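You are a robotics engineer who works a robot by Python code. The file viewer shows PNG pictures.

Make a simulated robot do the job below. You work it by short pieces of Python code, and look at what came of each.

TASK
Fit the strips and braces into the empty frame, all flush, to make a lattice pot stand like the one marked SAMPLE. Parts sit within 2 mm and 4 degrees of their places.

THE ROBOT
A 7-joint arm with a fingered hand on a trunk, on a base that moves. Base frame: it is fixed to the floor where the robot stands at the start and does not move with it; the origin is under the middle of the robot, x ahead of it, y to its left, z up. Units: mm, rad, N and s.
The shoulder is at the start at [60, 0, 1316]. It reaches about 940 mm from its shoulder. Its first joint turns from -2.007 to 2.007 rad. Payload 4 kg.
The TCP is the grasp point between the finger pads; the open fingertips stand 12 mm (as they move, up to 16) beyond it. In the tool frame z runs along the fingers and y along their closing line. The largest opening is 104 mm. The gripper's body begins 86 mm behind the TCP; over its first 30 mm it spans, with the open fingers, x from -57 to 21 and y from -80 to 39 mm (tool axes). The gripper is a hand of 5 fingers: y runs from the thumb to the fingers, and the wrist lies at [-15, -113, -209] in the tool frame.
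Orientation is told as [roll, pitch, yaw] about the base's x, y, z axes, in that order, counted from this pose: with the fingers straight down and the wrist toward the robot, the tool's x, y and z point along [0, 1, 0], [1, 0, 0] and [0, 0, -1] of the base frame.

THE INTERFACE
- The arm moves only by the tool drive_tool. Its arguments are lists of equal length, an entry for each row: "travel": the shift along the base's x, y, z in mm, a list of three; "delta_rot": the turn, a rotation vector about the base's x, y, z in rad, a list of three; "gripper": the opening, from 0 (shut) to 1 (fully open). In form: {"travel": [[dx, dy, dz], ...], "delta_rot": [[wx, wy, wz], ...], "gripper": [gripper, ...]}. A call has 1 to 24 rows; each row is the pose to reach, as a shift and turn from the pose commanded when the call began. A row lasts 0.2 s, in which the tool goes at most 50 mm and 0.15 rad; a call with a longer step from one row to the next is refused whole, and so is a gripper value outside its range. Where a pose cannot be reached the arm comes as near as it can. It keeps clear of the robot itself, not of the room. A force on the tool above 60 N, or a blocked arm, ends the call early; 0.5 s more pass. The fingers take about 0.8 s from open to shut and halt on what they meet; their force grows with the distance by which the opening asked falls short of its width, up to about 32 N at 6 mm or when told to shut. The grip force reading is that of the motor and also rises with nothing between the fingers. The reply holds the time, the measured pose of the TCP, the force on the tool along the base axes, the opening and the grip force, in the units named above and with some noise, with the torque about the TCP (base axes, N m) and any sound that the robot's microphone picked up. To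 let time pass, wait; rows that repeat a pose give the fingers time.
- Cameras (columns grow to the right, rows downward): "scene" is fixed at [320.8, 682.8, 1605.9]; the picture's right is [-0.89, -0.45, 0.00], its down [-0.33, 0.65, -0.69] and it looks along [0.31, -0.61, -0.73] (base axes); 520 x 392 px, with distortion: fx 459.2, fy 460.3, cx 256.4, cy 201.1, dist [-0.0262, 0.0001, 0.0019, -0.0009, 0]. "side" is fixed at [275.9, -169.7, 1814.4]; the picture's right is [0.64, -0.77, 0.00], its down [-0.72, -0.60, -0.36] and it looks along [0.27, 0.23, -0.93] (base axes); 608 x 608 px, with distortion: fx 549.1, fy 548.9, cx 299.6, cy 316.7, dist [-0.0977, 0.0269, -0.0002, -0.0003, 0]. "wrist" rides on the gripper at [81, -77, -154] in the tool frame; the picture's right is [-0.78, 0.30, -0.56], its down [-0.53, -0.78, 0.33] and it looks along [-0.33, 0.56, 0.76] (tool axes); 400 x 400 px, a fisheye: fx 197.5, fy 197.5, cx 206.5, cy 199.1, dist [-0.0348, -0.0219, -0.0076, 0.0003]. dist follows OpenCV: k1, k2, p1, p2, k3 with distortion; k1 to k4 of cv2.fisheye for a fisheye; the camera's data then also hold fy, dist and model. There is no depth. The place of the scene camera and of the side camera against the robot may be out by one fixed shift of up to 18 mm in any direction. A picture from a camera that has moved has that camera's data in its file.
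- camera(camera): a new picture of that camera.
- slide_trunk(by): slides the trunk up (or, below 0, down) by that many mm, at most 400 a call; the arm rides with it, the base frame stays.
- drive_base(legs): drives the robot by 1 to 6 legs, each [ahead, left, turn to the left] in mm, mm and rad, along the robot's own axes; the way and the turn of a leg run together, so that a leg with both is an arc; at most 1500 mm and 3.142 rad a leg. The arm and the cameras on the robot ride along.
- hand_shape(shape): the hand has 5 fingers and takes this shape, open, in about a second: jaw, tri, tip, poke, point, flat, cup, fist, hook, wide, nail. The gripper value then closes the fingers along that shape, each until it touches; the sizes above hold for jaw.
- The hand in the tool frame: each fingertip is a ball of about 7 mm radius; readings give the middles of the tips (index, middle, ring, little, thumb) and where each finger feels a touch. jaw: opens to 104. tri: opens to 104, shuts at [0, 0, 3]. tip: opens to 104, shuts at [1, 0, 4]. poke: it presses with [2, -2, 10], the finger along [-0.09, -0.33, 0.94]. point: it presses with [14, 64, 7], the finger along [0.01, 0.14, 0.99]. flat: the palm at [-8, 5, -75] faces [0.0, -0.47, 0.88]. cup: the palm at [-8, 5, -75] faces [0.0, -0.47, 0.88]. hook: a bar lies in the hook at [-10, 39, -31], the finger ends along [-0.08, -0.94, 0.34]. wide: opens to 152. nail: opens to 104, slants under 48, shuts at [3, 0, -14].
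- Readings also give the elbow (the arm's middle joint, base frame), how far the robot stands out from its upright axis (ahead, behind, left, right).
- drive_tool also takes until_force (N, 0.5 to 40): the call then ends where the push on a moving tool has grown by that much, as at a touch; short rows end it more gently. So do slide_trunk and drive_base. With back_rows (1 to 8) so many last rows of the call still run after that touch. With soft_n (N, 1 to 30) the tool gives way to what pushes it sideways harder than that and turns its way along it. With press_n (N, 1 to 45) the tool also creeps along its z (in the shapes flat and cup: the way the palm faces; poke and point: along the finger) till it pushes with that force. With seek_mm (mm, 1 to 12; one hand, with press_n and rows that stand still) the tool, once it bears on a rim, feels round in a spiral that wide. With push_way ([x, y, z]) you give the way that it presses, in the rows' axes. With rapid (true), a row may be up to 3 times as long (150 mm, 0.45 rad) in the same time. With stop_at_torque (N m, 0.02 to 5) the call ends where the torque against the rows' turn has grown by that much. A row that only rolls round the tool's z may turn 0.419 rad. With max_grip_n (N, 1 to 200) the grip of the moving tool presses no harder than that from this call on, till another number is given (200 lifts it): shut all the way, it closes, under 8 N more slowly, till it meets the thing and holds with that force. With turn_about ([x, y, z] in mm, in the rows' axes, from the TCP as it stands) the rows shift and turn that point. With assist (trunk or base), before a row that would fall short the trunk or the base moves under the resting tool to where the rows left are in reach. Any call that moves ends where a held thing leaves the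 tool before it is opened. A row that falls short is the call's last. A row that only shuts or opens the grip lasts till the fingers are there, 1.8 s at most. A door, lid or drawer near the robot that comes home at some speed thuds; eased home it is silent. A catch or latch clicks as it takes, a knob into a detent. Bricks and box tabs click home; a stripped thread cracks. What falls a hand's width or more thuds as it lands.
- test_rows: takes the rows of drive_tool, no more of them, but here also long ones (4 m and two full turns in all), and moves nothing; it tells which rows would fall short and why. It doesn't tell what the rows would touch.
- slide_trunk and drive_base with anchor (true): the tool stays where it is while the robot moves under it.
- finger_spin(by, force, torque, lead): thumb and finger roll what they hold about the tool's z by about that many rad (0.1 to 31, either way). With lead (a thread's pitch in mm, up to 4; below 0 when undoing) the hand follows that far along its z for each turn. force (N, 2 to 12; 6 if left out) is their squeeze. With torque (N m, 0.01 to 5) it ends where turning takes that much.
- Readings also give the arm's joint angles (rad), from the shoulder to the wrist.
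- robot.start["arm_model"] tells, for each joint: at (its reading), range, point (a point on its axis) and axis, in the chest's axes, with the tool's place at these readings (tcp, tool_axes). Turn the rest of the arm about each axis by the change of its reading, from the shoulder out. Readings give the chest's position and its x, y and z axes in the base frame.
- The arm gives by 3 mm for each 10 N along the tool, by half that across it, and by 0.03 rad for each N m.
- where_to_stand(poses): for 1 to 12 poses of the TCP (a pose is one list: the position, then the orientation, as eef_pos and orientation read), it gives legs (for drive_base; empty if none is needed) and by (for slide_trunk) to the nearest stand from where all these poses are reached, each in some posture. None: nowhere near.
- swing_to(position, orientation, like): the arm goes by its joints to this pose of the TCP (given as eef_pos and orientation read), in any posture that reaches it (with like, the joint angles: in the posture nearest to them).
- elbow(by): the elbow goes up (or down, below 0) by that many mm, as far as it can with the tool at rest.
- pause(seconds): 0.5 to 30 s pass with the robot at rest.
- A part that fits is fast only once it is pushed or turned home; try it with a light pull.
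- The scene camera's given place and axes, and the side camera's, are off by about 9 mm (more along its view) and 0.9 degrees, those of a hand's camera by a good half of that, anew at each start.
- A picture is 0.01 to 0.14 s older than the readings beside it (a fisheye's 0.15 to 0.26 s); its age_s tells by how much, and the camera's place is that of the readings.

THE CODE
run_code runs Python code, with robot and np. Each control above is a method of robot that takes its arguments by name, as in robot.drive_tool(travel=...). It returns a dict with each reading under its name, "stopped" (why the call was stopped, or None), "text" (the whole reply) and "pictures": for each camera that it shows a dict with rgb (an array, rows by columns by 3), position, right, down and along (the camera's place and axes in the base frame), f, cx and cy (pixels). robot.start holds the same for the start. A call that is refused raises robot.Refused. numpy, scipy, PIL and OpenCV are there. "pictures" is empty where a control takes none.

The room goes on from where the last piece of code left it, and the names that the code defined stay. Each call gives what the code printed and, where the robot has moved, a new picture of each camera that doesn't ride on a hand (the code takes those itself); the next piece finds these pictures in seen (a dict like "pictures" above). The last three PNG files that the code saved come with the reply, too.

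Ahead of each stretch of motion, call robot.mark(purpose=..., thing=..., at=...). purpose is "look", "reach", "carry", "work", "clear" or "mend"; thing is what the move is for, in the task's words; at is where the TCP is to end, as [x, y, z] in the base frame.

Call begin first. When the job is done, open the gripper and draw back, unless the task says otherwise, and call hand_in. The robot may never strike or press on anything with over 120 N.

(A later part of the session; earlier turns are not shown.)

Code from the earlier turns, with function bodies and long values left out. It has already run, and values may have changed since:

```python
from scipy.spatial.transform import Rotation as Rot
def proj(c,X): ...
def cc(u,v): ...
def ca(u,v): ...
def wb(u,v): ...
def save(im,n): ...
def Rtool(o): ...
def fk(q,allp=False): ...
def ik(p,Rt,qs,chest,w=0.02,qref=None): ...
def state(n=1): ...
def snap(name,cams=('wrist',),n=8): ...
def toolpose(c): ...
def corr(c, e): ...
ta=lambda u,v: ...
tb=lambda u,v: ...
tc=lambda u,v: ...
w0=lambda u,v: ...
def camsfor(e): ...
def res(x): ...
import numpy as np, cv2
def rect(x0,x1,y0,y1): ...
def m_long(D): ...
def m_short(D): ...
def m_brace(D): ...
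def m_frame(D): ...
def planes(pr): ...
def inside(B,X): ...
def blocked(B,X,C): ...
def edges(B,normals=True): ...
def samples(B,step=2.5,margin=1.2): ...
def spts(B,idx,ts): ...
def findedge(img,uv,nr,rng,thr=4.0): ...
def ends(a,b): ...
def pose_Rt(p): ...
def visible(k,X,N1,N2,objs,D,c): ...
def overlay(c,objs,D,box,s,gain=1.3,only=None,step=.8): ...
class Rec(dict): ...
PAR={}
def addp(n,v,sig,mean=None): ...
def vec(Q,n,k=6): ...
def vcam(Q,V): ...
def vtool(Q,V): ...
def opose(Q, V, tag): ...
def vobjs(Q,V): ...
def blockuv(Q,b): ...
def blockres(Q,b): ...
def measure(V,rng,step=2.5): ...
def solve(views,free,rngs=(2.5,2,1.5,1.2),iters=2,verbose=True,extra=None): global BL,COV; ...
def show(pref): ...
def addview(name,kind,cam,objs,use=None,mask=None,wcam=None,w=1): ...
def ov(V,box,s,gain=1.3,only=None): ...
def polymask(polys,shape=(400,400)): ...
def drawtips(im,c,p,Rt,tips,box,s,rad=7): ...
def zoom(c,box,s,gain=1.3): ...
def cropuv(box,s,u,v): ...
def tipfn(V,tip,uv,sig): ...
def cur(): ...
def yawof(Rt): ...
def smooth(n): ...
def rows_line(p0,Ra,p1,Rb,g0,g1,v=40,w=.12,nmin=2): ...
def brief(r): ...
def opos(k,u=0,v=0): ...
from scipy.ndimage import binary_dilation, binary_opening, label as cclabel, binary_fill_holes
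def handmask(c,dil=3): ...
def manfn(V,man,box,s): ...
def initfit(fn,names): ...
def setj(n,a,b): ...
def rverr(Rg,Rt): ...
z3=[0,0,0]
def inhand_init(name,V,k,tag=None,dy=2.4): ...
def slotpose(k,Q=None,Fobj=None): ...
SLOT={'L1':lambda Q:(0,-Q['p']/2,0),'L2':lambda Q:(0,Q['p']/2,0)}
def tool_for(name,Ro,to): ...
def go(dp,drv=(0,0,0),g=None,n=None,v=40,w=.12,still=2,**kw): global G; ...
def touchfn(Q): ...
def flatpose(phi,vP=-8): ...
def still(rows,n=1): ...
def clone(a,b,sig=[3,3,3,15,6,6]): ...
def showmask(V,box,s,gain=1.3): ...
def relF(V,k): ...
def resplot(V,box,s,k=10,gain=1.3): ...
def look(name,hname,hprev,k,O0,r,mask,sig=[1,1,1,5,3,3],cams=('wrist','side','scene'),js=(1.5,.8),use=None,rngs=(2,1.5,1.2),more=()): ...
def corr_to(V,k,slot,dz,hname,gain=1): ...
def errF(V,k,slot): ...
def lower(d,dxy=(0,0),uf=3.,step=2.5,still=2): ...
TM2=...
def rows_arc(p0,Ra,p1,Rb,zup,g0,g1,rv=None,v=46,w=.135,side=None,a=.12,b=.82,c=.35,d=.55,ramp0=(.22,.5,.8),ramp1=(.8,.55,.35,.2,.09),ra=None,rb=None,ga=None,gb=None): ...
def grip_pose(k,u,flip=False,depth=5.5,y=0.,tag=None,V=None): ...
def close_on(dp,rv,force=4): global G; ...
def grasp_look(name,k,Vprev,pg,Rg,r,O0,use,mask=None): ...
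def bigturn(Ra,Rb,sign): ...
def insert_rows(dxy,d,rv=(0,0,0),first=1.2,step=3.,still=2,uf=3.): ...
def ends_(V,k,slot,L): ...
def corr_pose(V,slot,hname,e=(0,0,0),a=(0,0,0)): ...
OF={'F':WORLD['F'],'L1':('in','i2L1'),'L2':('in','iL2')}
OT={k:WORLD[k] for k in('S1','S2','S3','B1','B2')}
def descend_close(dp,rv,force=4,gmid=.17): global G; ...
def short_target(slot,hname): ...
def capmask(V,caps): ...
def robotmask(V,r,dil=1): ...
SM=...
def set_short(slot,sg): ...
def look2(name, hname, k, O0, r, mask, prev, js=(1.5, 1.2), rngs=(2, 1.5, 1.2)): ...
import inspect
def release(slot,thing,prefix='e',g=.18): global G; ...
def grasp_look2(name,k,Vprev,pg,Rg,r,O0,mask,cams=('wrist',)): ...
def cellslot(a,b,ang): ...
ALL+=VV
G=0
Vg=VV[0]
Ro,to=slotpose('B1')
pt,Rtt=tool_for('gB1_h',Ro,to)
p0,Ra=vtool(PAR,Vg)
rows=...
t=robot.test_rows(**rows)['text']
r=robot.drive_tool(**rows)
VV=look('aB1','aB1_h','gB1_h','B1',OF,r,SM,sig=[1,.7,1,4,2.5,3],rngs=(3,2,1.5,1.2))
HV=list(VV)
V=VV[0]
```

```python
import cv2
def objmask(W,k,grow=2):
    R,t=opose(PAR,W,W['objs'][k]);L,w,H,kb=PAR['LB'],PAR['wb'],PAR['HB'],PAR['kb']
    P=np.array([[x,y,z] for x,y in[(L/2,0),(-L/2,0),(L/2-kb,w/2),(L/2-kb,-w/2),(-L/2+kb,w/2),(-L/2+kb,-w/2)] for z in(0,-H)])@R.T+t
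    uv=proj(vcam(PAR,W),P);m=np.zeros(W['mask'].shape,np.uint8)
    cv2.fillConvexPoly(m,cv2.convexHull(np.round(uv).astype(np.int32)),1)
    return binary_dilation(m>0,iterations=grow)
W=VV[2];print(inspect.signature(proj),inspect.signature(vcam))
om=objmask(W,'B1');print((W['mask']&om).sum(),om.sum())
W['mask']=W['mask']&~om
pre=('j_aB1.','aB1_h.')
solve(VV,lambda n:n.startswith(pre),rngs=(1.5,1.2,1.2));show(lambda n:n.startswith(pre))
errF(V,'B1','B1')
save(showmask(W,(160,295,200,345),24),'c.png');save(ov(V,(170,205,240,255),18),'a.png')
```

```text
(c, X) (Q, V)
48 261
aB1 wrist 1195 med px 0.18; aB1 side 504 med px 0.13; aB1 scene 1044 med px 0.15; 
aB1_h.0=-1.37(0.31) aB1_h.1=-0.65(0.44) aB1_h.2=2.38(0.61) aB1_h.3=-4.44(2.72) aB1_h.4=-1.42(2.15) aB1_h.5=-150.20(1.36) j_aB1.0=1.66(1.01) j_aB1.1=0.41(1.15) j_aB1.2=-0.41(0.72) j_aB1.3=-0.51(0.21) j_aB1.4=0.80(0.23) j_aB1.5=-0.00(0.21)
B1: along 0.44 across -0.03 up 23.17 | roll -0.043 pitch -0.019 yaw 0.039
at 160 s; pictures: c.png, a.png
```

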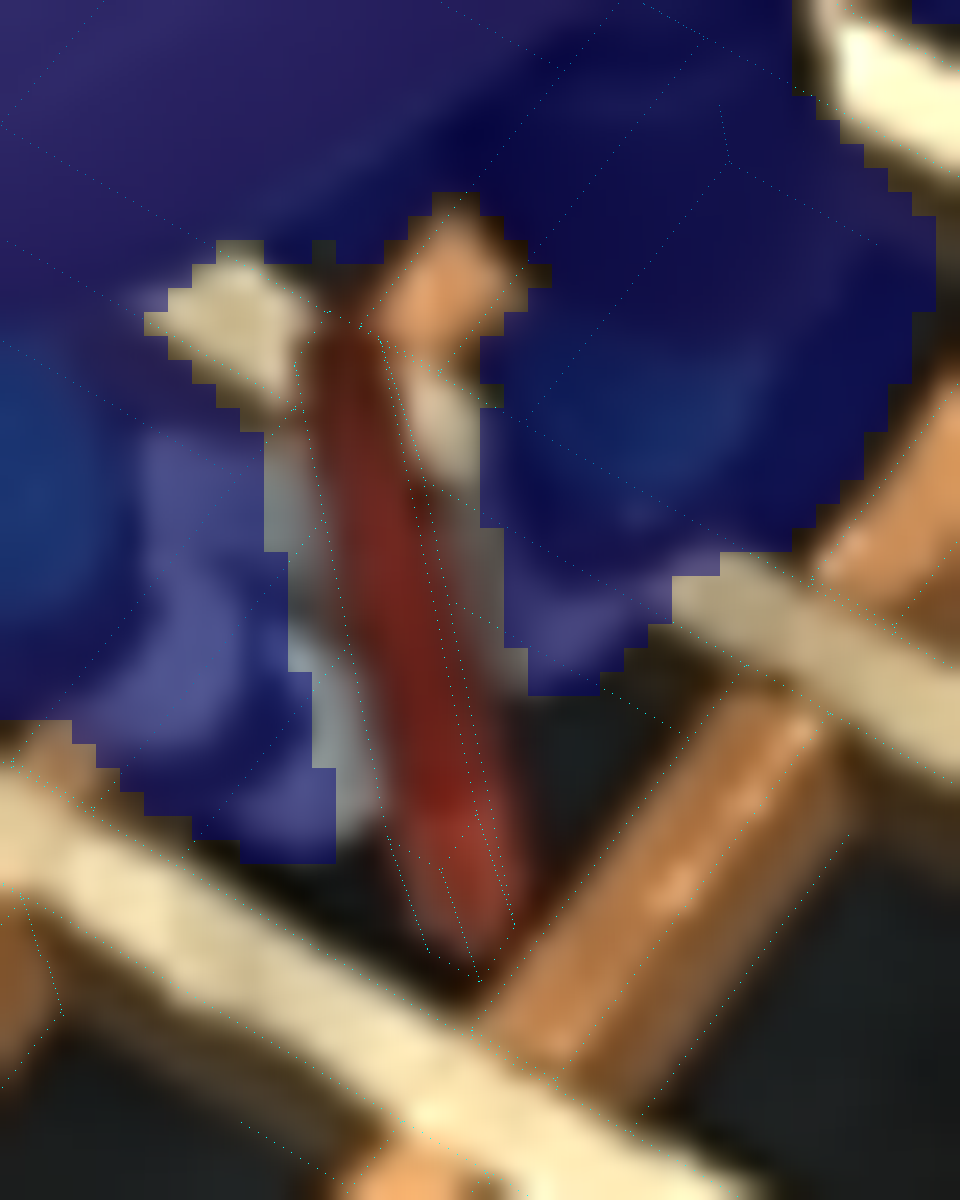

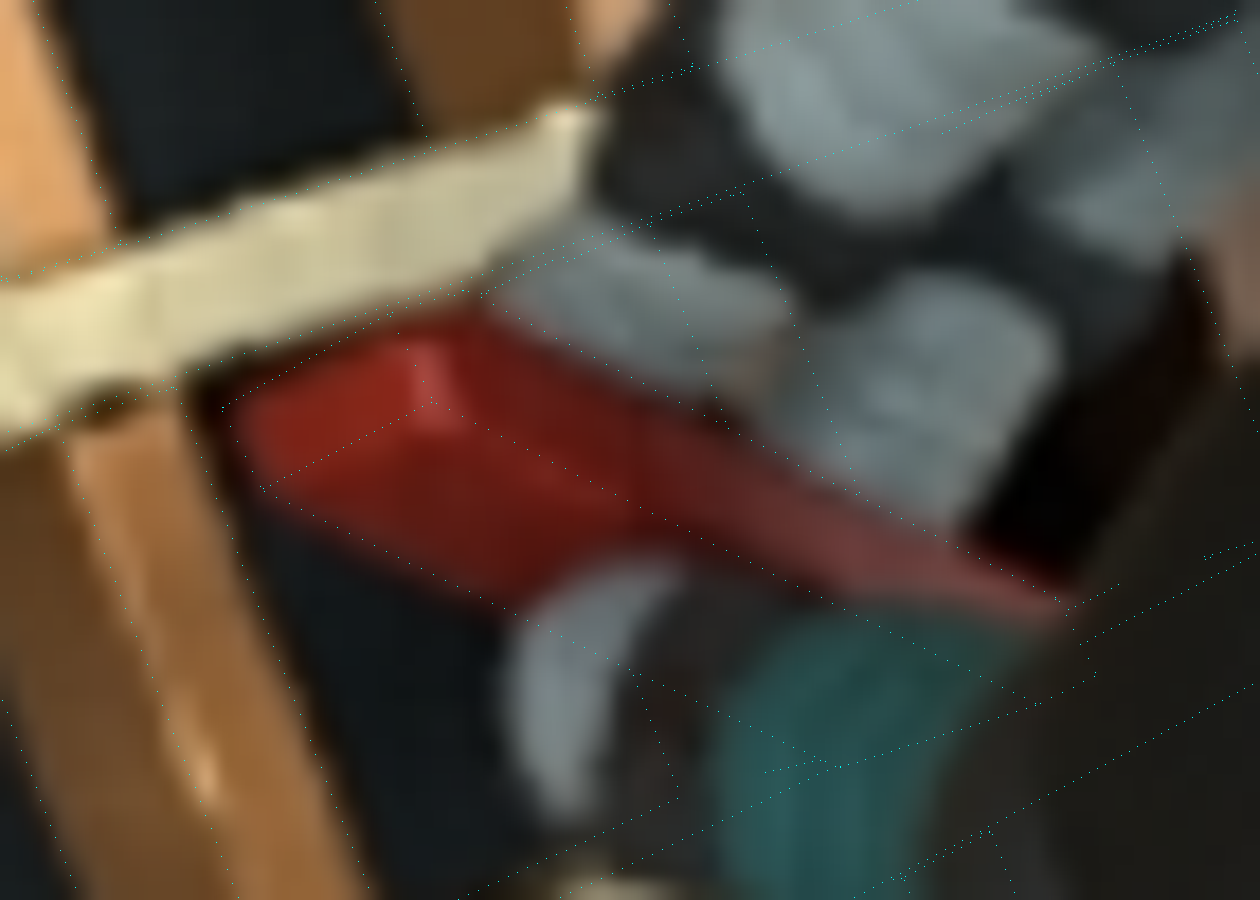

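```python
def btips(V,k,slot):
    Ro,to=slotpose(slot,Fobj=V['objs']['F']);R,t=opose(PAR,V,V['objs'][k]);out=[]
    for s in(1,-1):
        q=Ro.T@(t+R@np.array([s*PAR['LB']/2,0,-PAR['HB']])-to);out.append(q);print(' bottom tip',s,(q-[s*PAR['LB']/2,0,0]).round(2))
    return out
def corr_bottom(V,slot,hname,z,a=(0,0,0)):
    Ra_=Rot.from_euler('xyz',a).as_matrix();off=-(Ra_@np.array([0,0,-PAR['HB']]))
    return corr_pose(V,slot,hname,(off[0],off[1],z),a)
btips(V,'B1','B1')
dp,rv=corr_bottom(V,'B1','aB1_h',20.9,(-.012,-.008,0));print(dp,rv)
r=go(dp,rv,n=3,still=3);print(brief(r))
def look2b(name,hname,k,O0,r,mask,prev,js=(1.5,1.2),unmask=('scene',)):
    out=look2(name,hname,k,O0,r,mask,prev,js=js,rngs=(2,1.5))
    for W,cn in zip(out[1:],('side','scene')):
        if cn in unmask: W['mask']=W['mask']&~objmask(W,k)
    pre=tuple('j_'+x['name']+'.' for x in prev+out)+(hname+'.',)
    solve(prev+out,lambda n:n.startswith(pre),rngs=(1.2,1.2),verbose=False);show(lambda n:n.startswith((hname+'.','j_'+name+'.')))
    return out
VV=look2b('bB1','aB1_h','B1',OF,r,SM,HV);HV+=VV
V=VV[0];errF(V,'B1','B1');btips(V,'B1','B1')
save(ov(VV[2],(160,295,200,345),24),'c.png');save(ov(V,(170,205,240,255),18),'a.png')
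```

```text
bottom tip 1 [0.81 0.1  4.87]
 bottom tip -1 [ 0.86 -1.77  3.95]
[-0.12   0.658 -2.214] [ 0.03  -0.015 -0.038]
{'stopped': None, 'time_s': 161.0, 'eef_pos': [641.8, 405.7, 829.1], 'orientation': [0.006, -0.024, 0.674], 'wrist_force': [0.0, 0.2, -0.5], 'mean force': [0.25, 0.27, 0.25], 'ft_torque': [-0.01, 0.02, 0.01], 'gripper_width': 0.5, 'grip_force': 4.4, 'shape': 'tri', 'fingertips': [[8.6, 6.0, 4.3], [-9.6, 8.7, 4.2], [-24.6, -4.8, -62.0], [-36.8, -6.1, -66.6], [-0.3, -11.1, 2.8]], 'touch': [[8.9, 2.1, 4.2], [-10.3, 3.5, 4.0], None, None, [-1.2, -5.7, 2.6]], 'joint angles': [-0.099, 1.511, 0.88, 1.663, 0.642, -0.742, -1.41], "joints allow a turn about the tool's z of": [4.014, -3.142]}
None
aB1_h.0=-1.21(0.26) aB1_h.1=-0.38(0.34) aB1_h.2=2.10(0.51) aB1_h.3=-5.28(2.18) aB1_h.4=-2.00(1.94) aB1_h.5=-150.27(1.09) j_bB1.0=0.04(1.00) j_bB1.1=-0.15(1.17) j_bB1.2=0.11(0.71) j_bB1.3=0.73(0.21) j_bB1.4=-1.19(0.23) j_bB1.5=0.28(0.21)
aB1_h.0=-1.24(0.26) aB1_h.1=-0.49(0.35) aB1_h.2=2.16(0.51) aB1_h.3=-5.56(2.22) aB1_h.4=-1.97(1.95) aB1_h.5=-150.23(1.07) j_bB1.0=-0.03(1.01) j_bB1.1=-0.10(1.17) j_bB1.2=0.04(0.73) j_bB1.3=0.74(0.21) j_bB1.4=-1.16(0.23) j_bB1.5=0.28(0.21)
B1: along 0.59 across 0.54 up 21.08 | roll -0.028 pitch -0.012 yaw 0.004
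 bottom tip 1 [0.82 0.09 2.61]
 bottom tip -1 [ 0.82 -0.08  2.01]
at 161 s; pictures: scene, side, c.png, a.png
```

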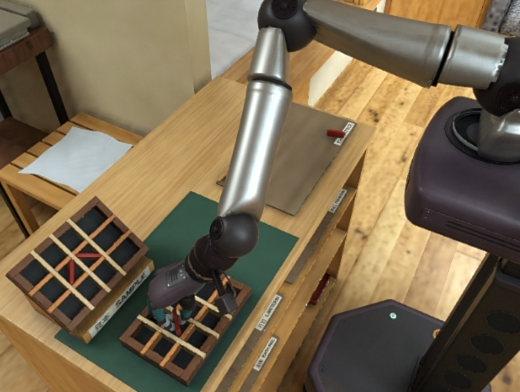

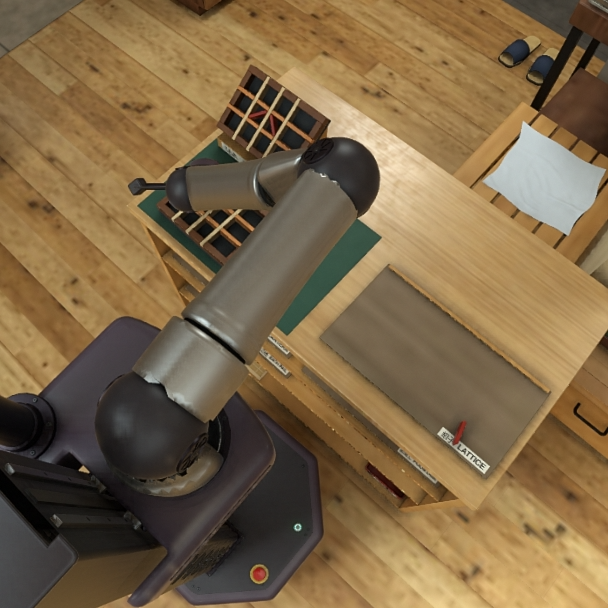

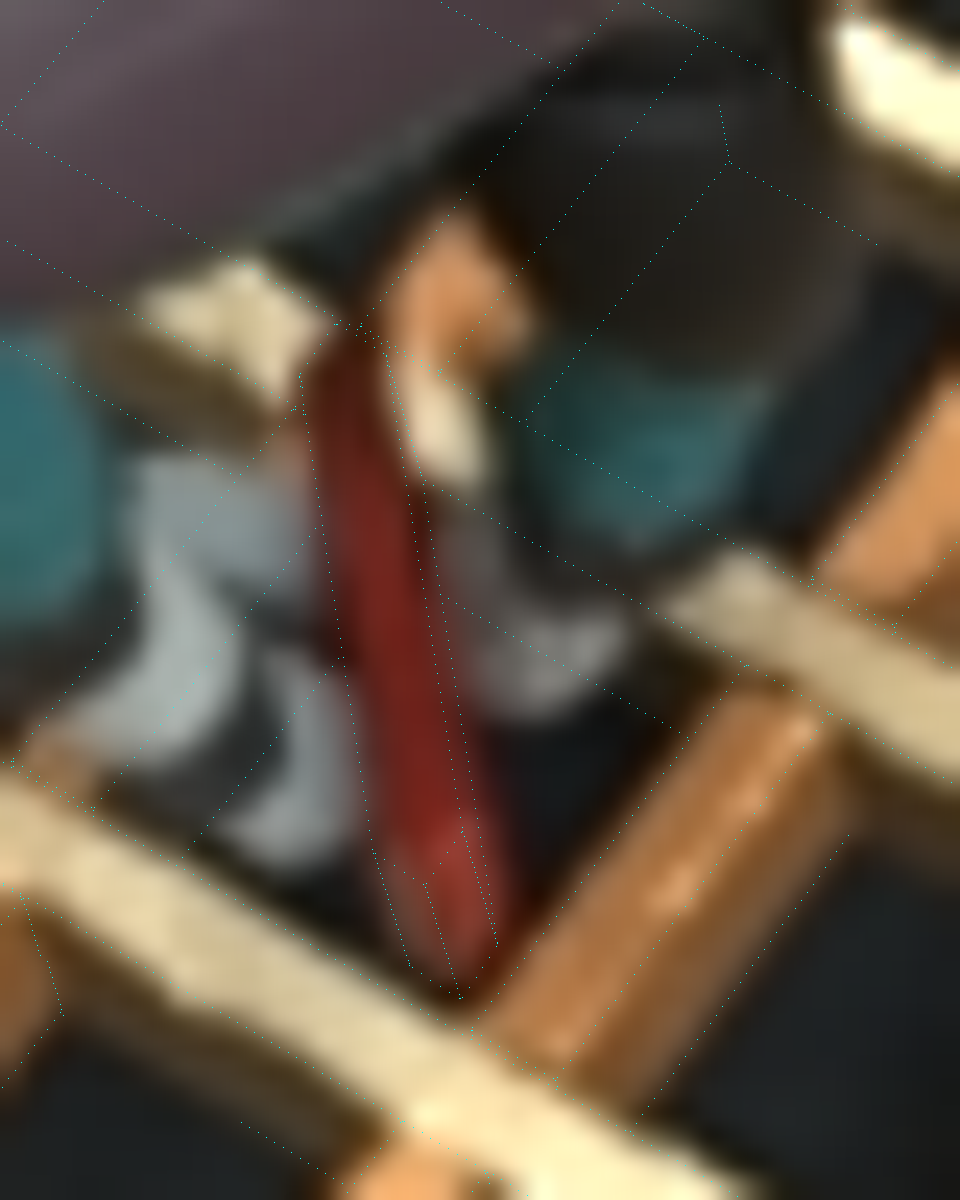

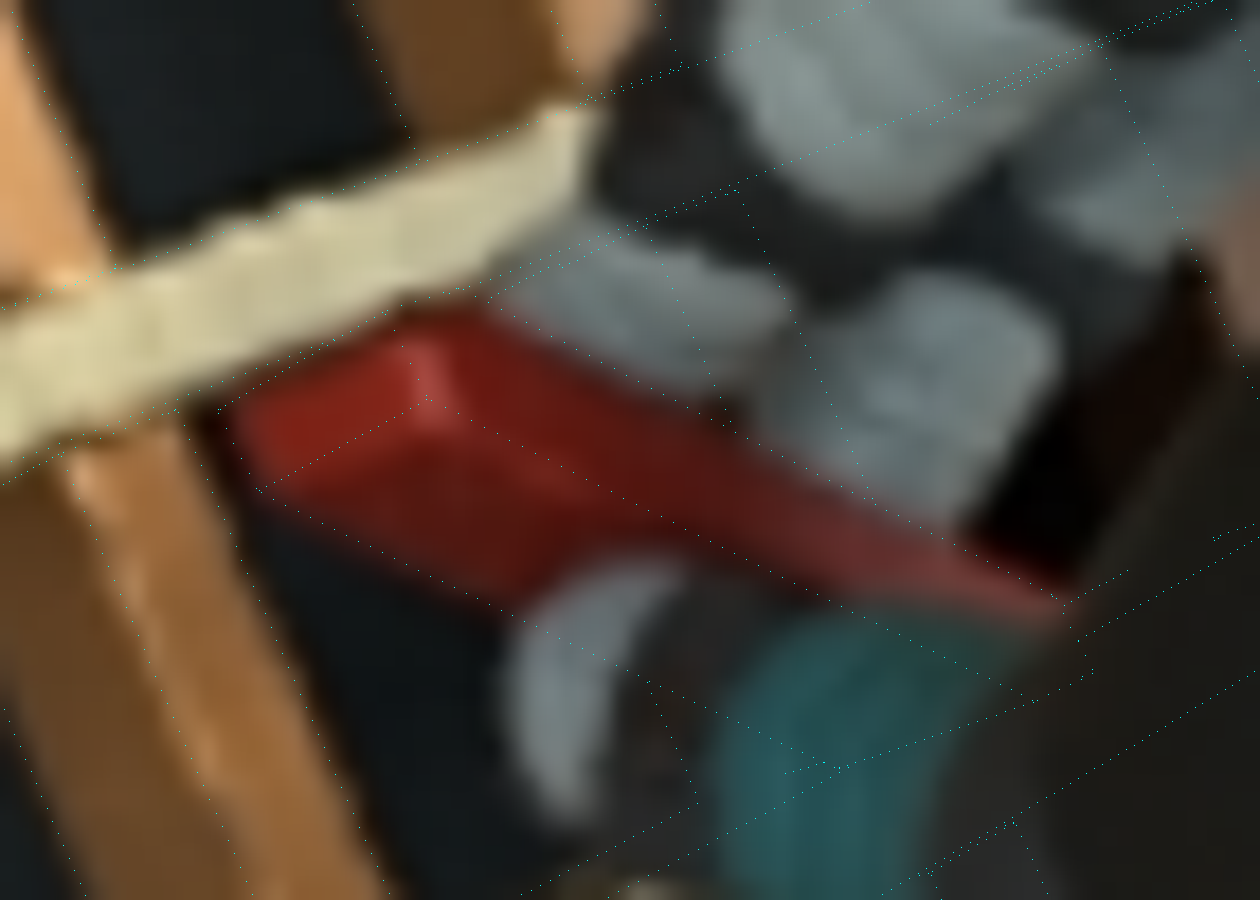

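```python
e,a=errF(V,'B1','B1')
q=btips(V,'B1','B1');m=(q[0]+q[1])/2;Ro,to=slotpose('B1');dxy=-(Ro@np.array([m[0],m[1],0]));print(dxy)
d=e[2]-12.5
zs=[.1,.5,1.2,2.4,4,6.3,d,d,d,d]
r=robot.drive_tool(travel=[[float(dxy[0]),float(dxy[1]),-float(z)] for z in zs],delta_rot=[z3]*len(zs),gripper=[G]*len(zs),until_force=2.)
print(brief(r))
if r['stopped']: r=robot.pause(seconds=.5)
def lookb(name,hname,hprev,k,O0,r,mask,sig,unmask=('scene',),more=()):
    out=look(name,hname,hprev,k,O0,r,mask,sig=sig,rngs=(3,2,1.5),more=more)
    for W,cn in zip(out[1:],('side','scene')):
        if cn in unmask: W['mask']=W['mask']&~objmask(W,k)
    pre=tuple(x+'.' for x in ('j_'+name,hname or '#')+tuple(more))
    solve(out,lambda n:n.startswith(pre),rngs=(1.2,1.2),verbose=False);show(lambda n:n.startswith(pre))
    return out
VV=lookb('cB1','cB1_h','aB1_h','B1',OF,r,SM,[.4,.3,.4,3,5,1.5])
V=VV[0];errF(V,'B1','B1');btips(V,'B1','B1')
save(ov(VV[2],(160,295,200,345),24),'c.png');save(ov(V,(170,205,240,255),18),'a.png')
```

```text
B1: along 0.59 across 0.54 up 21.08 | roll -0.028 pitch -0.012 yaw 0.004
 bottom tip 1 [0.82 0.09 2.61]
 bottom tip -1 [ 0.82 -0.08  2.01]
[-0.554  0.603 -0.   ]
{'stopped': "stopped in row 9: the force on the tool changed by as much as was asked; the commanded pose now lies on the row's line, as far along as the tool got", 'time_s': 163.3, 'eef_pos': [640.8, 407.1, 822.3], 'orientation': [0.006, -0.024, 0.674], 'wrist_force': [-0.3, 1.1, -0.2], 'mean force': [-1.07, -0.19, 2.46], 'ft_torque': [0.02, -0.03, 0.02], 'gripper_width': 0.0, 'grip_force': 4.2, 'shape': 'tri', 'fingertips': [[9.4, 6.7, 4.2], [-9.6, 8.7, 4.2], [-24.6, -4.8, -62.0], [-36.8, -6.1, -66.6], [-1.0, -10.7, 4.2]], 'touch': [[8.7, 1.2, 5.1], [-10.4, 4.1, 5.4], None, None, [0.4, -5.1, 3.9]], 'joint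 angles': [-0.106, 1.529, 0.873, 1.649, 0.627, -0.74, -1.401], "joints allow a turn about the tool's z of": [4.014, -3.142], 'stopped in row 9': "the force on the tool changed by as much as was asked; the commanded pose now lies on the row's line, as far along as the tool got"}
None
cB1 wrist 1188 med px 0.20; cB1 side 403 med px 0.14; cB1 scene 989 med px 0.17; 
cB1_h.0=-1.28(0.21) cB1_h.1=-0.47(0.26) cB1_h.2=1.99(0.34) cB1_h.3=-5.23(2.58) cB1_h.4=-3.36(2.97) cB1_h.5=-149.80(1.14) j_cB1.0=0.65(0.96) j_cB1.1=0.69(1.12) j_cB1.2=0.20(0.70) j_cB1.3=0.57(0.19) j_cB1.4=-0.84(0.21) j_cB1.5=-0.11(0.20)
cB1_h.0=-1.26(0.21) cB1_h.1=-0.48(0.26) cB1_h.2=2.01(0.34) cB1_h.3=-5.30(2.68) cB1_h.4=-2.79(3.11) cB1_h.5=-149.93(1.14) j_cB1.0=0.43(0.97) j_cB1.1=0.60(1.13) j_cB1.2=0.05(0.71) j_cB1.3=0.58(0.19) j_cB1.4=-0.80(0.22) j_cB1.5=-0.17(0.20)
B1: along -0.46 across 0.66 up 13.44 | roll -0.026 pitch -0.023 yaw 0.006
 bottom tip 1 [-0.04  0.32 -4.77]
 bottom tip -1 [-0.02  0.04 -5.87]
at 164 s; pictures: scene, side, c.png, a.png
```

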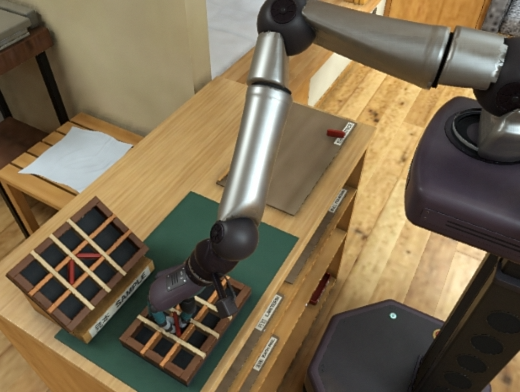

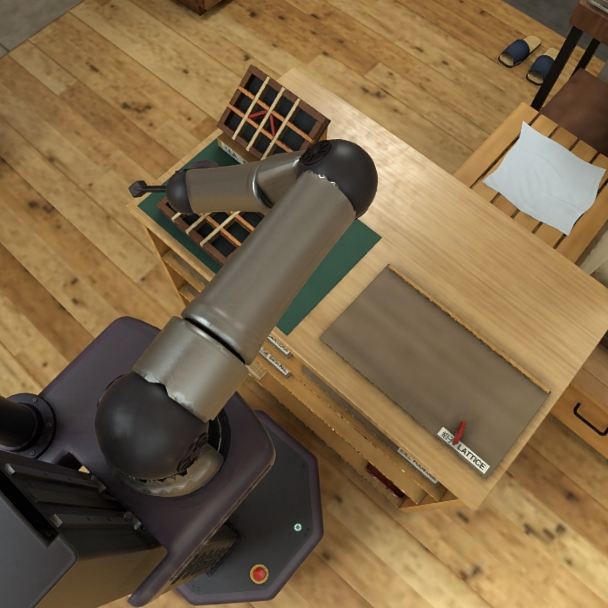

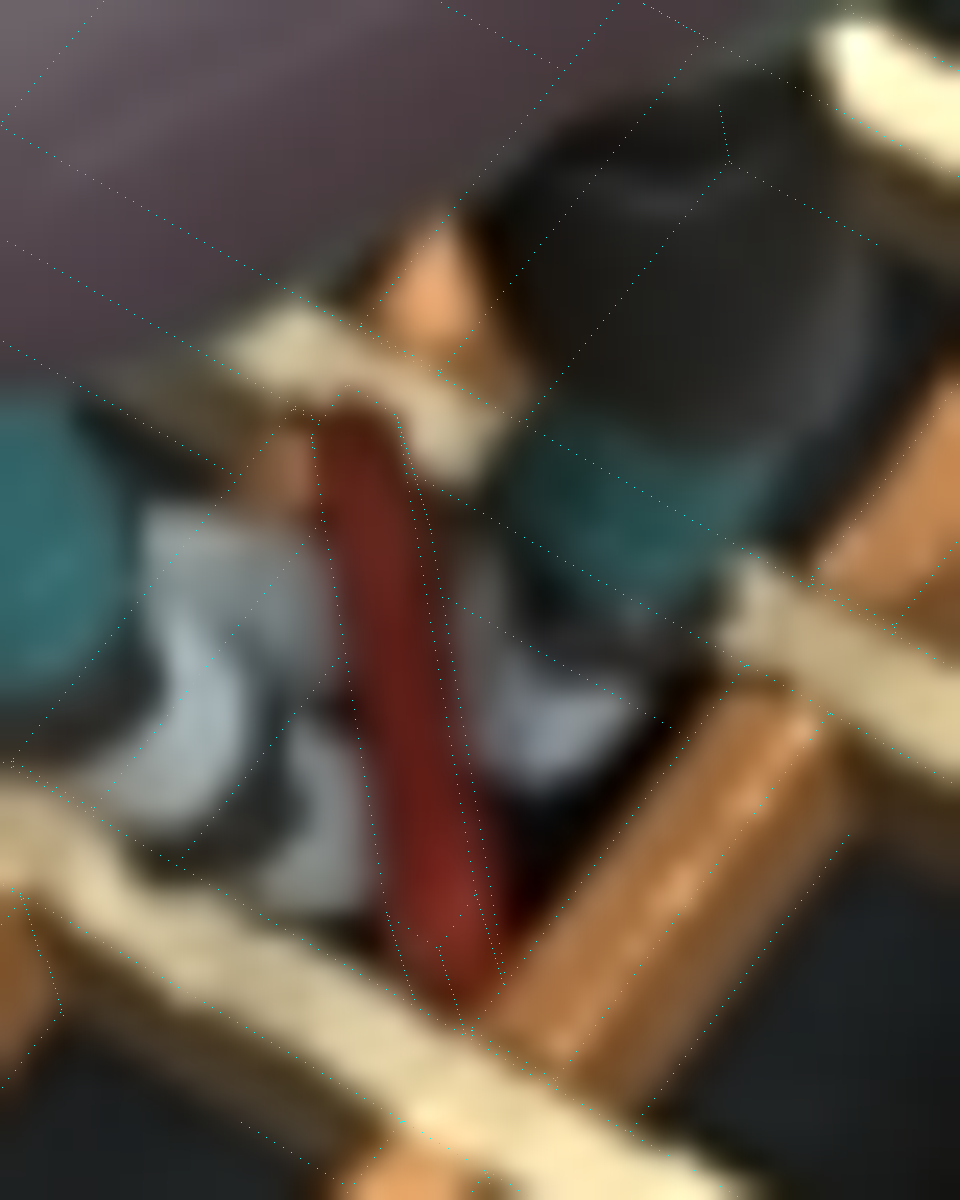

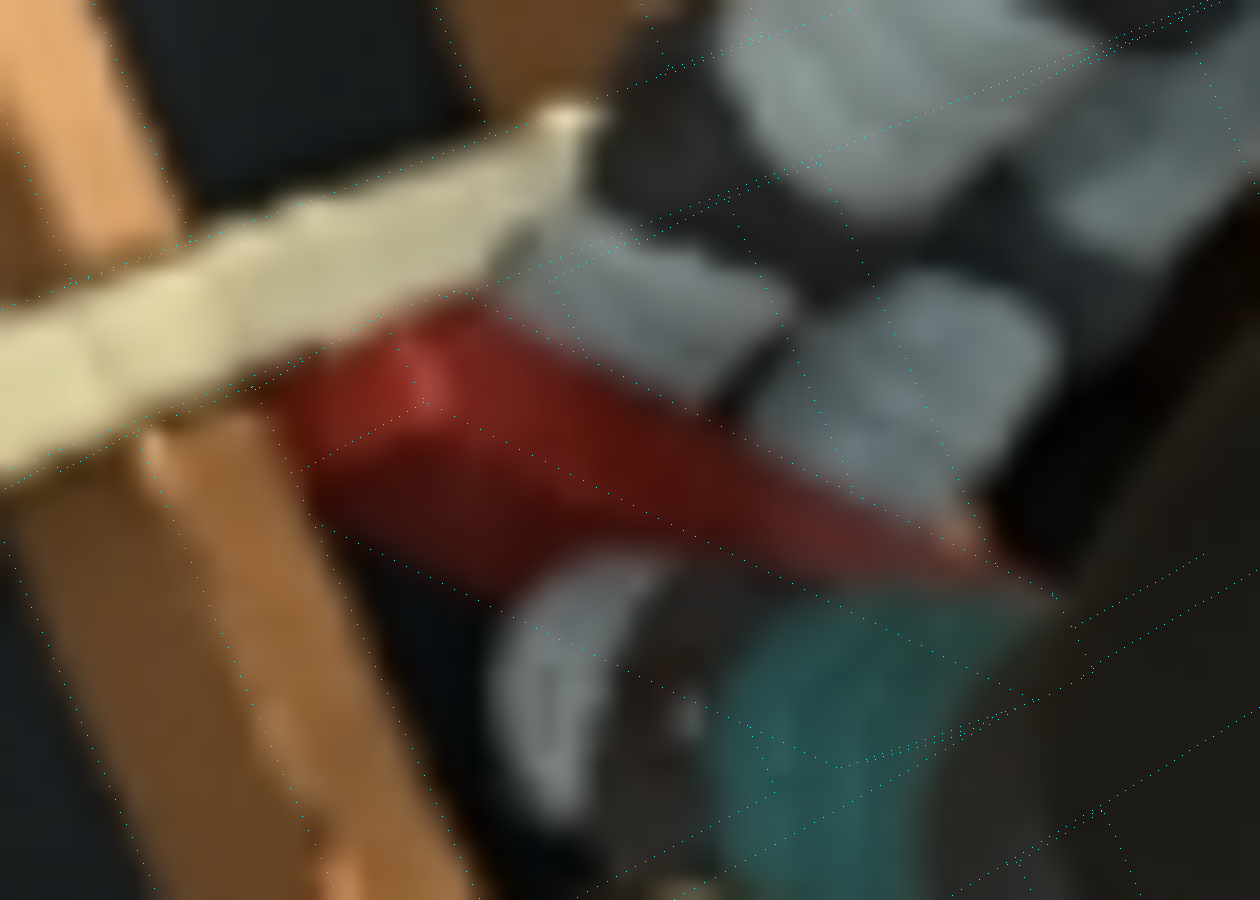

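```python
p,_=cur()
robot.mark(purpose='clear',thing='brace',at=list(map(float,p+[0,0,4])))
zs=[.6,.8,1.2,3,4,4,4];gs=[.07,.12,.16,.18,.18,.18,.18]
r=robot.drive_tool(travel=[[0,0,z] for z in zs],delta_rot=[z3]*len(zs),gripper=gs);G=.18
print(brief(r))
u,v,a=SLOT['B1'](PAR)
for i,(x,s) in enumerate(zip([u,v,0,0,0,a*100],[1,1,3,3,3,2])): addp(f'iB1.{i}',x,s)
O=dict(OF);O['B1']=('in','iB1')
VV=lookb('eB1',None,None,'B1',O,r,TM2,None,more=('iB1',))
V=VV[0];errF(V,'B1','B1')
save(ov(VV[2],(150,290,210,350),18),'c.png');save(ov(V,(160,195,250,265),14),'a.png')
```

```text
{'stopped': None, 'time_s': 165.9, 'eef_pos': [641.3, 407.4, 825.6], 'orientation': [0.006, -0.024, 0.674], 'wrist_force': [0.1, 0.1, 0.9], 'mean force': [0.05, -0.06, -0.14], 'ft_torque': [0.01, 0.01, 0.0], 'gripper_width': 20.2, 'grip_force': 0.0, 'shape': 'tri', 'fingertips': [[8.7, 16.6, 3.8], [-8.6, 17.5, 3.8], [-25.0, -7.4, -55.0], [-35.9, -8.1, -61.4], [0.7, -18.1, 3.0]], 'joint angles': [-0.108, 1.518, 0.874, 1.655, 0.637, -0.74, -1.405], "joints allow a turn about the tool's z of": [4.014, -3.142]}
None
eB1 wrist 1138 med px 0.20; eB1 side 440 med px 0.14; eB1 scene 989 med px 0.18; 
iB1.0=33.09(0.47) iB1.1=-0.10(0.61) iB1.2=0.32(0.88) iB1.3=-0.66(2.69) iB1.4=-1.26(2.63) iB1.5=-235.30(1.42) j_eB1.0=1.07(0.97) j_eB1.1=-0.05(1.14) j_eB1.2=-0.57(0.71) j_eB1.3=0.11(0.20) j_eB1.4=-0.45(0.22) j_eB1.5=-0.02(0.20)
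iB1.0=33.00(0.52) iB1.1=-0.12(0.64) iB1.2=0.40(0.90) iB1.3=-0.36(2.77) iB1.4=-0.84(2.67) iB1.5=-235.44(1.45) j_eB1.0=0.89(0.98) j_eB1.1=-0.07(1.15) j_eB1.2=-0.68(0.72) j_eB1.3=0.12(0.20) j_eB1.4=-0.42(0.22) j_eB1.5=-0.05(0.20)
B1: along -0.30 across 0.84 up 0.40 | roll -0.004 pitch -0.008 yaw 0.002
at 166 s; pictures: scene, side, c.png, a.png
```

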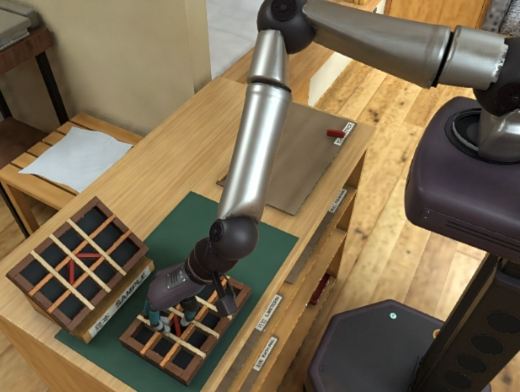

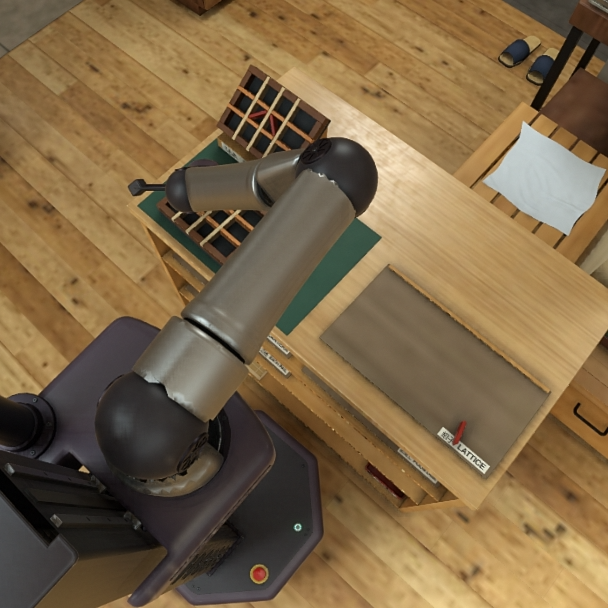

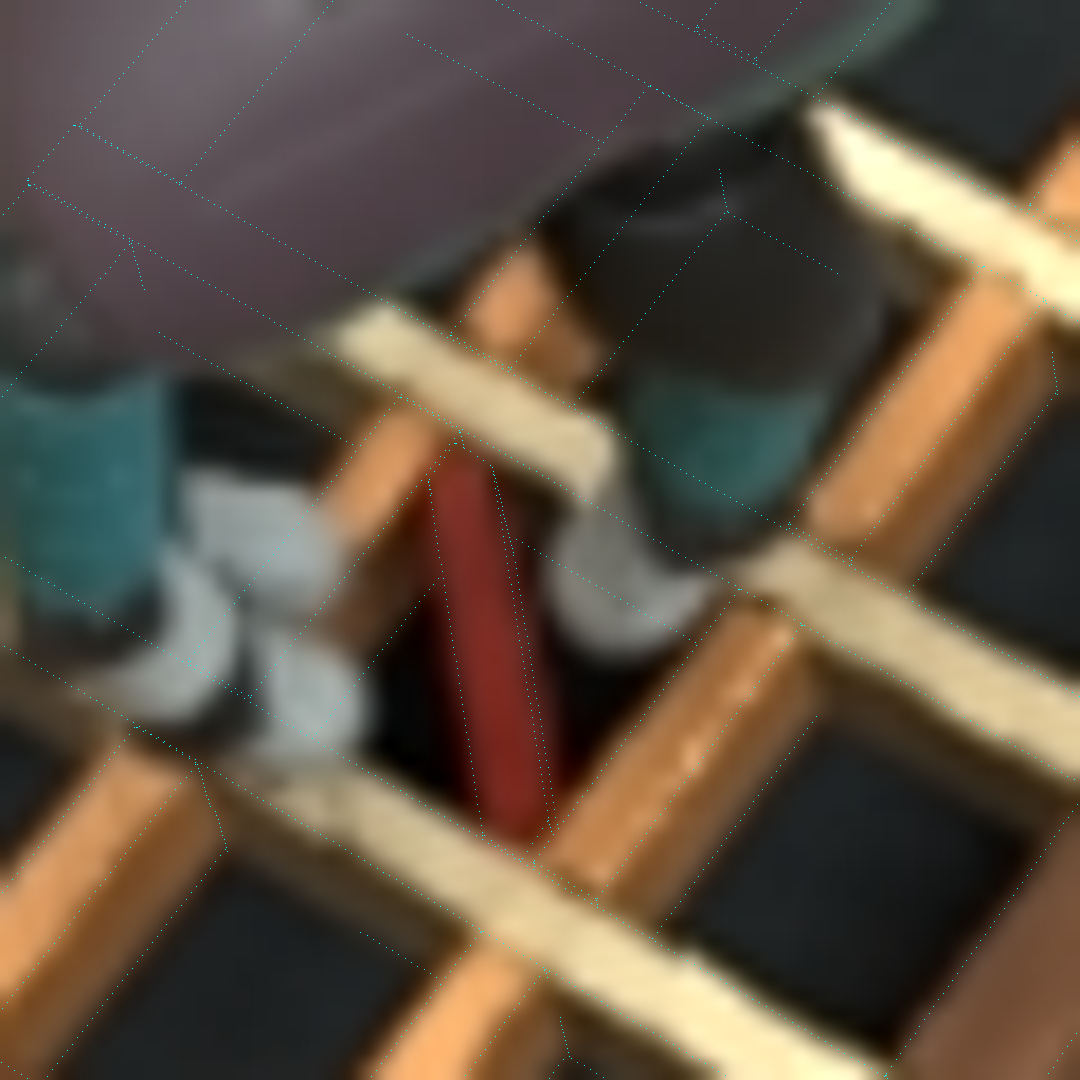

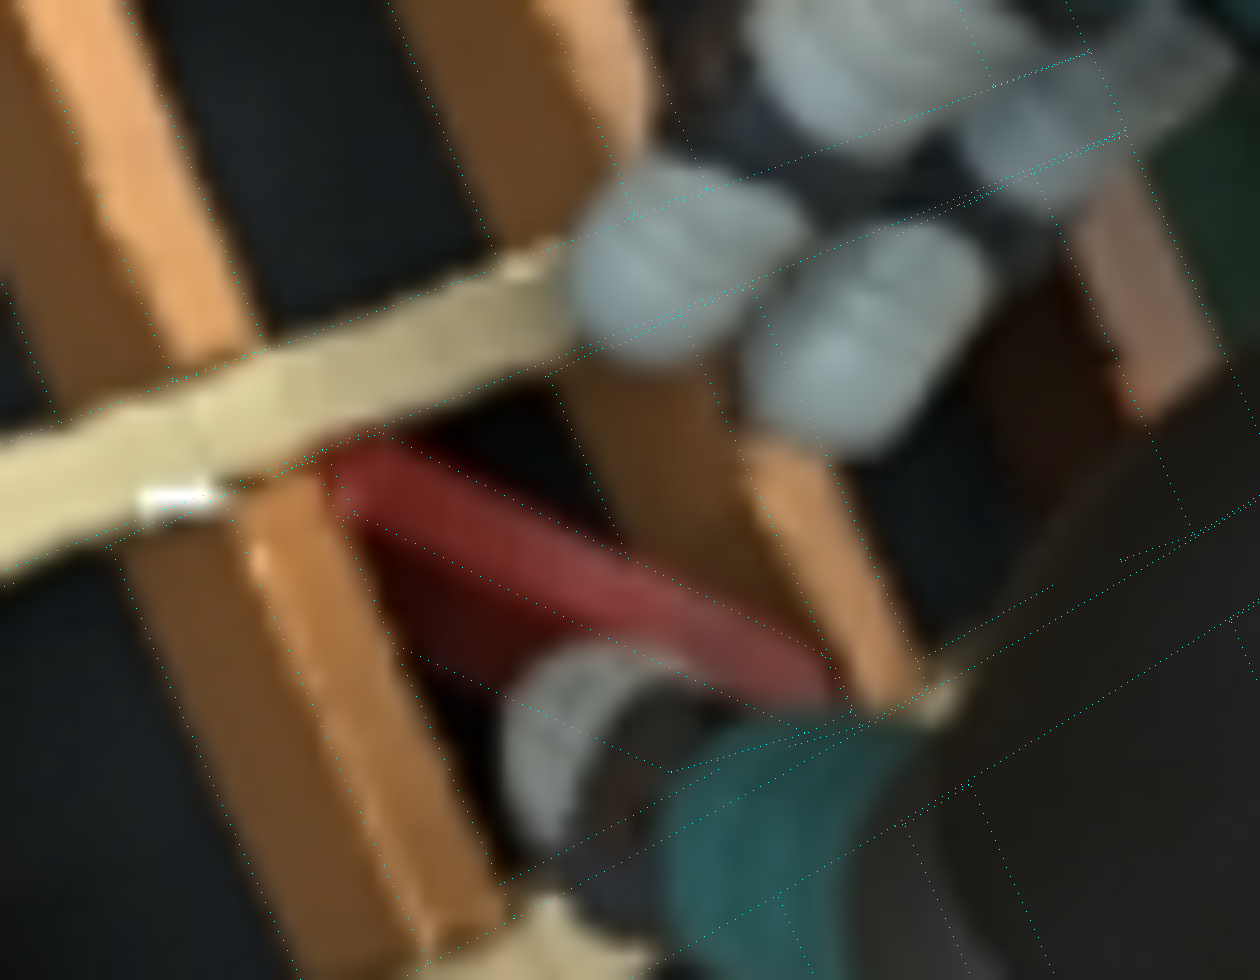

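```python
OF['B1']=('in','iB1');ALL+=VV
p0,Ra=vtool(PAR,V);print(p0,yawof(Ra));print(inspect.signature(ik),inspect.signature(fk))
Ro,to=slotpose('B2')
for flip in (False,True):
    pg,Rg=grip_pose('B2',0,flip,depth=2.0,y=-.8)
    yp=np.arctan2(Ro[1,0],Ro[0,0])-np.pi/2+(np.pi if flip else 0);Rp=Rtool([0,0,yp])
    way=[(p0+[0,0,25],Ra),((p0+pg)/2+[0,0,40],Rtool([0,0,(yawof(Ra)[2]+yawof(Rg)[2])/2])),(pg+[0,0,20],Rg),(pg,Rg),(pg+[0,0,40],Rg),((to+pg)/2+[0,0,40],Rtool([0,0,(yp+yawof(Rg)[2])/2])),(to+[0,0,25],Rp),(to+[0,0,8],Rp)]
    t=robot.test_rows(travel=[list(map(float,p-p0)) for p,R in way],delta_rot=[list(map(float,Rot.from_matrix(R@Ra.T).as_rotvec())) for p,R in way],gripper=[G]*len(way))
    print(flip,pg,yawof(Rg),yp,t['text'][:500])
print([ (j['range']) for j in robot.start['arm_model']['joints']] if 'joints' in robot.start['arm_model'] else robot.start['arm_model'].keys())
```

```text
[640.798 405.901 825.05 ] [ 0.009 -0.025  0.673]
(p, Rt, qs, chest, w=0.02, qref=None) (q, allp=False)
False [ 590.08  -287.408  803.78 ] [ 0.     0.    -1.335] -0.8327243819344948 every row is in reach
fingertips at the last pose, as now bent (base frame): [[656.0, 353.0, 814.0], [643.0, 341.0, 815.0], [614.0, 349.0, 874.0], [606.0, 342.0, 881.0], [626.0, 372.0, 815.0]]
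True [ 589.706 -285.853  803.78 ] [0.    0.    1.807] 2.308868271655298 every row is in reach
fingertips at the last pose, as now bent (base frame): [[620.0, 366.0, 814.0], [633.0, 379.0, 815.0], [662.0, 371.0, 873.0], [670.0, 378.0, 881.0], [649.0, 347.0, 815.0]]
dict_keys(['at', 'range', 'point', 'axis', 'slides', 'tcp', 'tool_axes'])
at 166 s; pictures: scene, side
```

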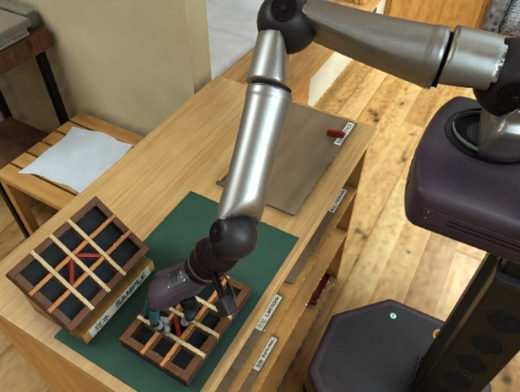

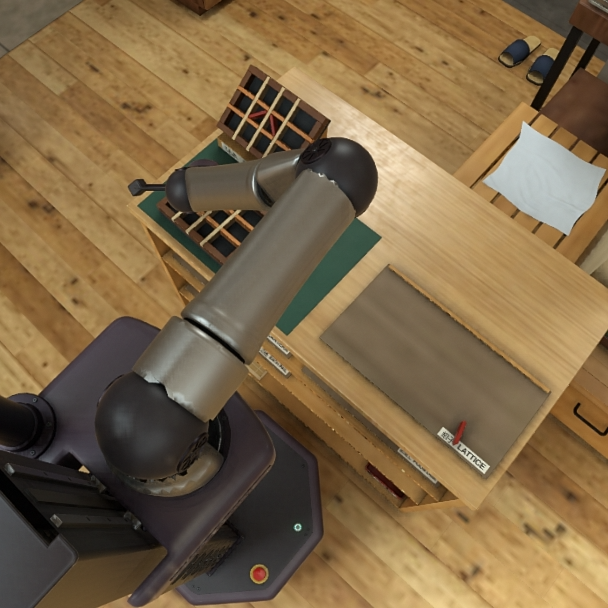

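```python
ch=np.array(r['chest position']);q=np.array(r['joint angles'])
print(fk(q)[0]+ch)
for flip in (False,True):
    pg,Rg=grip_pose('B2',0,flip,depth=2.0,y=-.8);yg=yawof(Rg)[2]
    yp=np.arctan2(Ro[1,0],Ro[0,0])-np.pi/2+(np.pi if flip else 0)
    qq=q.copy();tot=np.zeros(7)
    for (a,ya),(b,yb) in [((p0,.673),(pg,yg)),((pg,yg),(to+[0,0,10],yp))]:
        for s in np.linspace(0,1,11)[1:]:
            out=ik(a+(b-a)*s,Rtool([0,0,ya+(yb-ya)*s]),qq,ch);qn=out[0] if isinstance(out,tuple) else out;tot+=abs(qn-qq);qq=qn
        ps=fk(qq,True);print(flip,qq.round(2),[(np.array(x)+ch).round() for x in (ps[-1] if isinstance(ps,tuple) else ps)][3::2])
    print(tot.round(2),tot.sum())
```

```text
[637.932 411.608 826.599]
False [ 1.15  1.38  0.58  1.84  0.78 -0.99 -0.65] [array([ 394., -291., 1307.]), array([ 549., -181., 1013.])]
False [-0.28  1.75  1.16  1.34  1.11 -1.68 -0.56] [array([ 585.,  118., 1177.]), array([ 550.,  433., 1029.])]
[2.69 0.54 0.87 1.69 0.87 1.43 1.33] 9.425543654090283
True [ 1.12  1.5   0.54  1.06 -0.29  1.25 -2.52] [array([ 408., -291., 1263.]), array([ 631., -393., 1013.])]
True [-0.08  1.51  0.75  1.2  -0.25  0.82 -1.83] [array([ 603.,   52., 1260.]), array([ 725.,  286., 1029.])]
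[2.43 0.54 0.55 2.16 1.01 2.67 1.81] 11.160670465767332
at 166 s; pictures: none, as the robot has not moved
```

```python
pg,Rg=grip_pose('B2',0,False,depth=1.8,y=-.8);print(pg,yawof(Rg))
rows=still(rows_arc(p0,Ra,pg+[0,0,20],Rg,858,G,.2,a=.07,b=.93,c=.2,d=.68,ramp0=(.15,.4,.75),ramp1=(.75,.45,.2)),3)
print(np.array(rows['travel']).round(1)[[0,1,2,3,-8,-7,-6,-5,-4]]+p0.round(1),len(rows['travel']))
t=robot.test_rows(**rows)['text'];assert t.startswith('every row'),t
robot.mark(purpose='reach',thing='brace',at=list(map(float,pg)))
r=robot.drive_tool(**rows);G=.2;print(brief(r))
VV=look('hB2',None,None,None,OT,r,TM2,cams=('wrist','side','scene'),js=(1.5,1),rngs=(4,3,2,1.5,1.2))
V=VV[0];p,Rt=vtool(PAR,V);print(p,pg-p,rverr(Rg,Rt))
save(ov(V,(110,140,310,330),6),'a.png')
save(ov(dict(VV[1],objs=OF),(150,150,290,280),9),'b.png') if False else None
```

```text
[ 590.08  -287.408  803.98 ] [ 0.     0.    -1.335]
[[ 640.8  405.9  831.5]
 [ 640.3  398.9  846.6]
 [ 638.1  368.9  857.7]
 [ 634.9  325.7  858. ]
 [ 596.9 -193.6  855.6]
 [ 593.8 -236.4  849.1]
 [ 591.5 -267.6  840.4]
 [ 590.3 -285.   831.8]
 [ 590.1 -287.4  823.9]] 23
{'stopped': None, 'time_s': 171.6, 'eef_pos': [591.0, -286.4, 825.8], 'orientation': [-0.004, -0.001, -1.332], 'wrist_force': [0.3, -0.2, -0.4], 'mean force': [-0.13, -0.09, -0.12], 'ft_torque': [0.03, -0.02, 0.01], 'gripper_width': 21.1, 'grip_force': 0.0, 'shape': 'tri', 'fingertips': [[8.6, 18.0, 3.7], [-8.5, 18.0, 3.9], [-25.0, -7.4, -55.0], [-35.9, -8.1, -61.4], [0.6, -18.1, 2.9]], 'joint angles': [1.155, 1.325, 0.62, 1.89, 0.819, -1.011, -0.672], "joints allow a turn about the tool's z of": [5.411, -4.363]}
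None
hB2 wrist 43 med px 0.15; hB2 scene 66 med px 0.26; 
j_hB2.0=0.33(1.44) j_hB2.1=0.06(1.46) j_hB2.2=-0.13(1.48) j_hB2.3=-0.27(0.55) j_hB2.4=0.66(0.57) j_hB2.5=-0.31(0.89)
[ 590.623 -288.     825.873] [ -0.543   0.592 -21.893] [ 0.003 -0.002 -0.002]
at 172 s; pictures: scene, side, a.png
```

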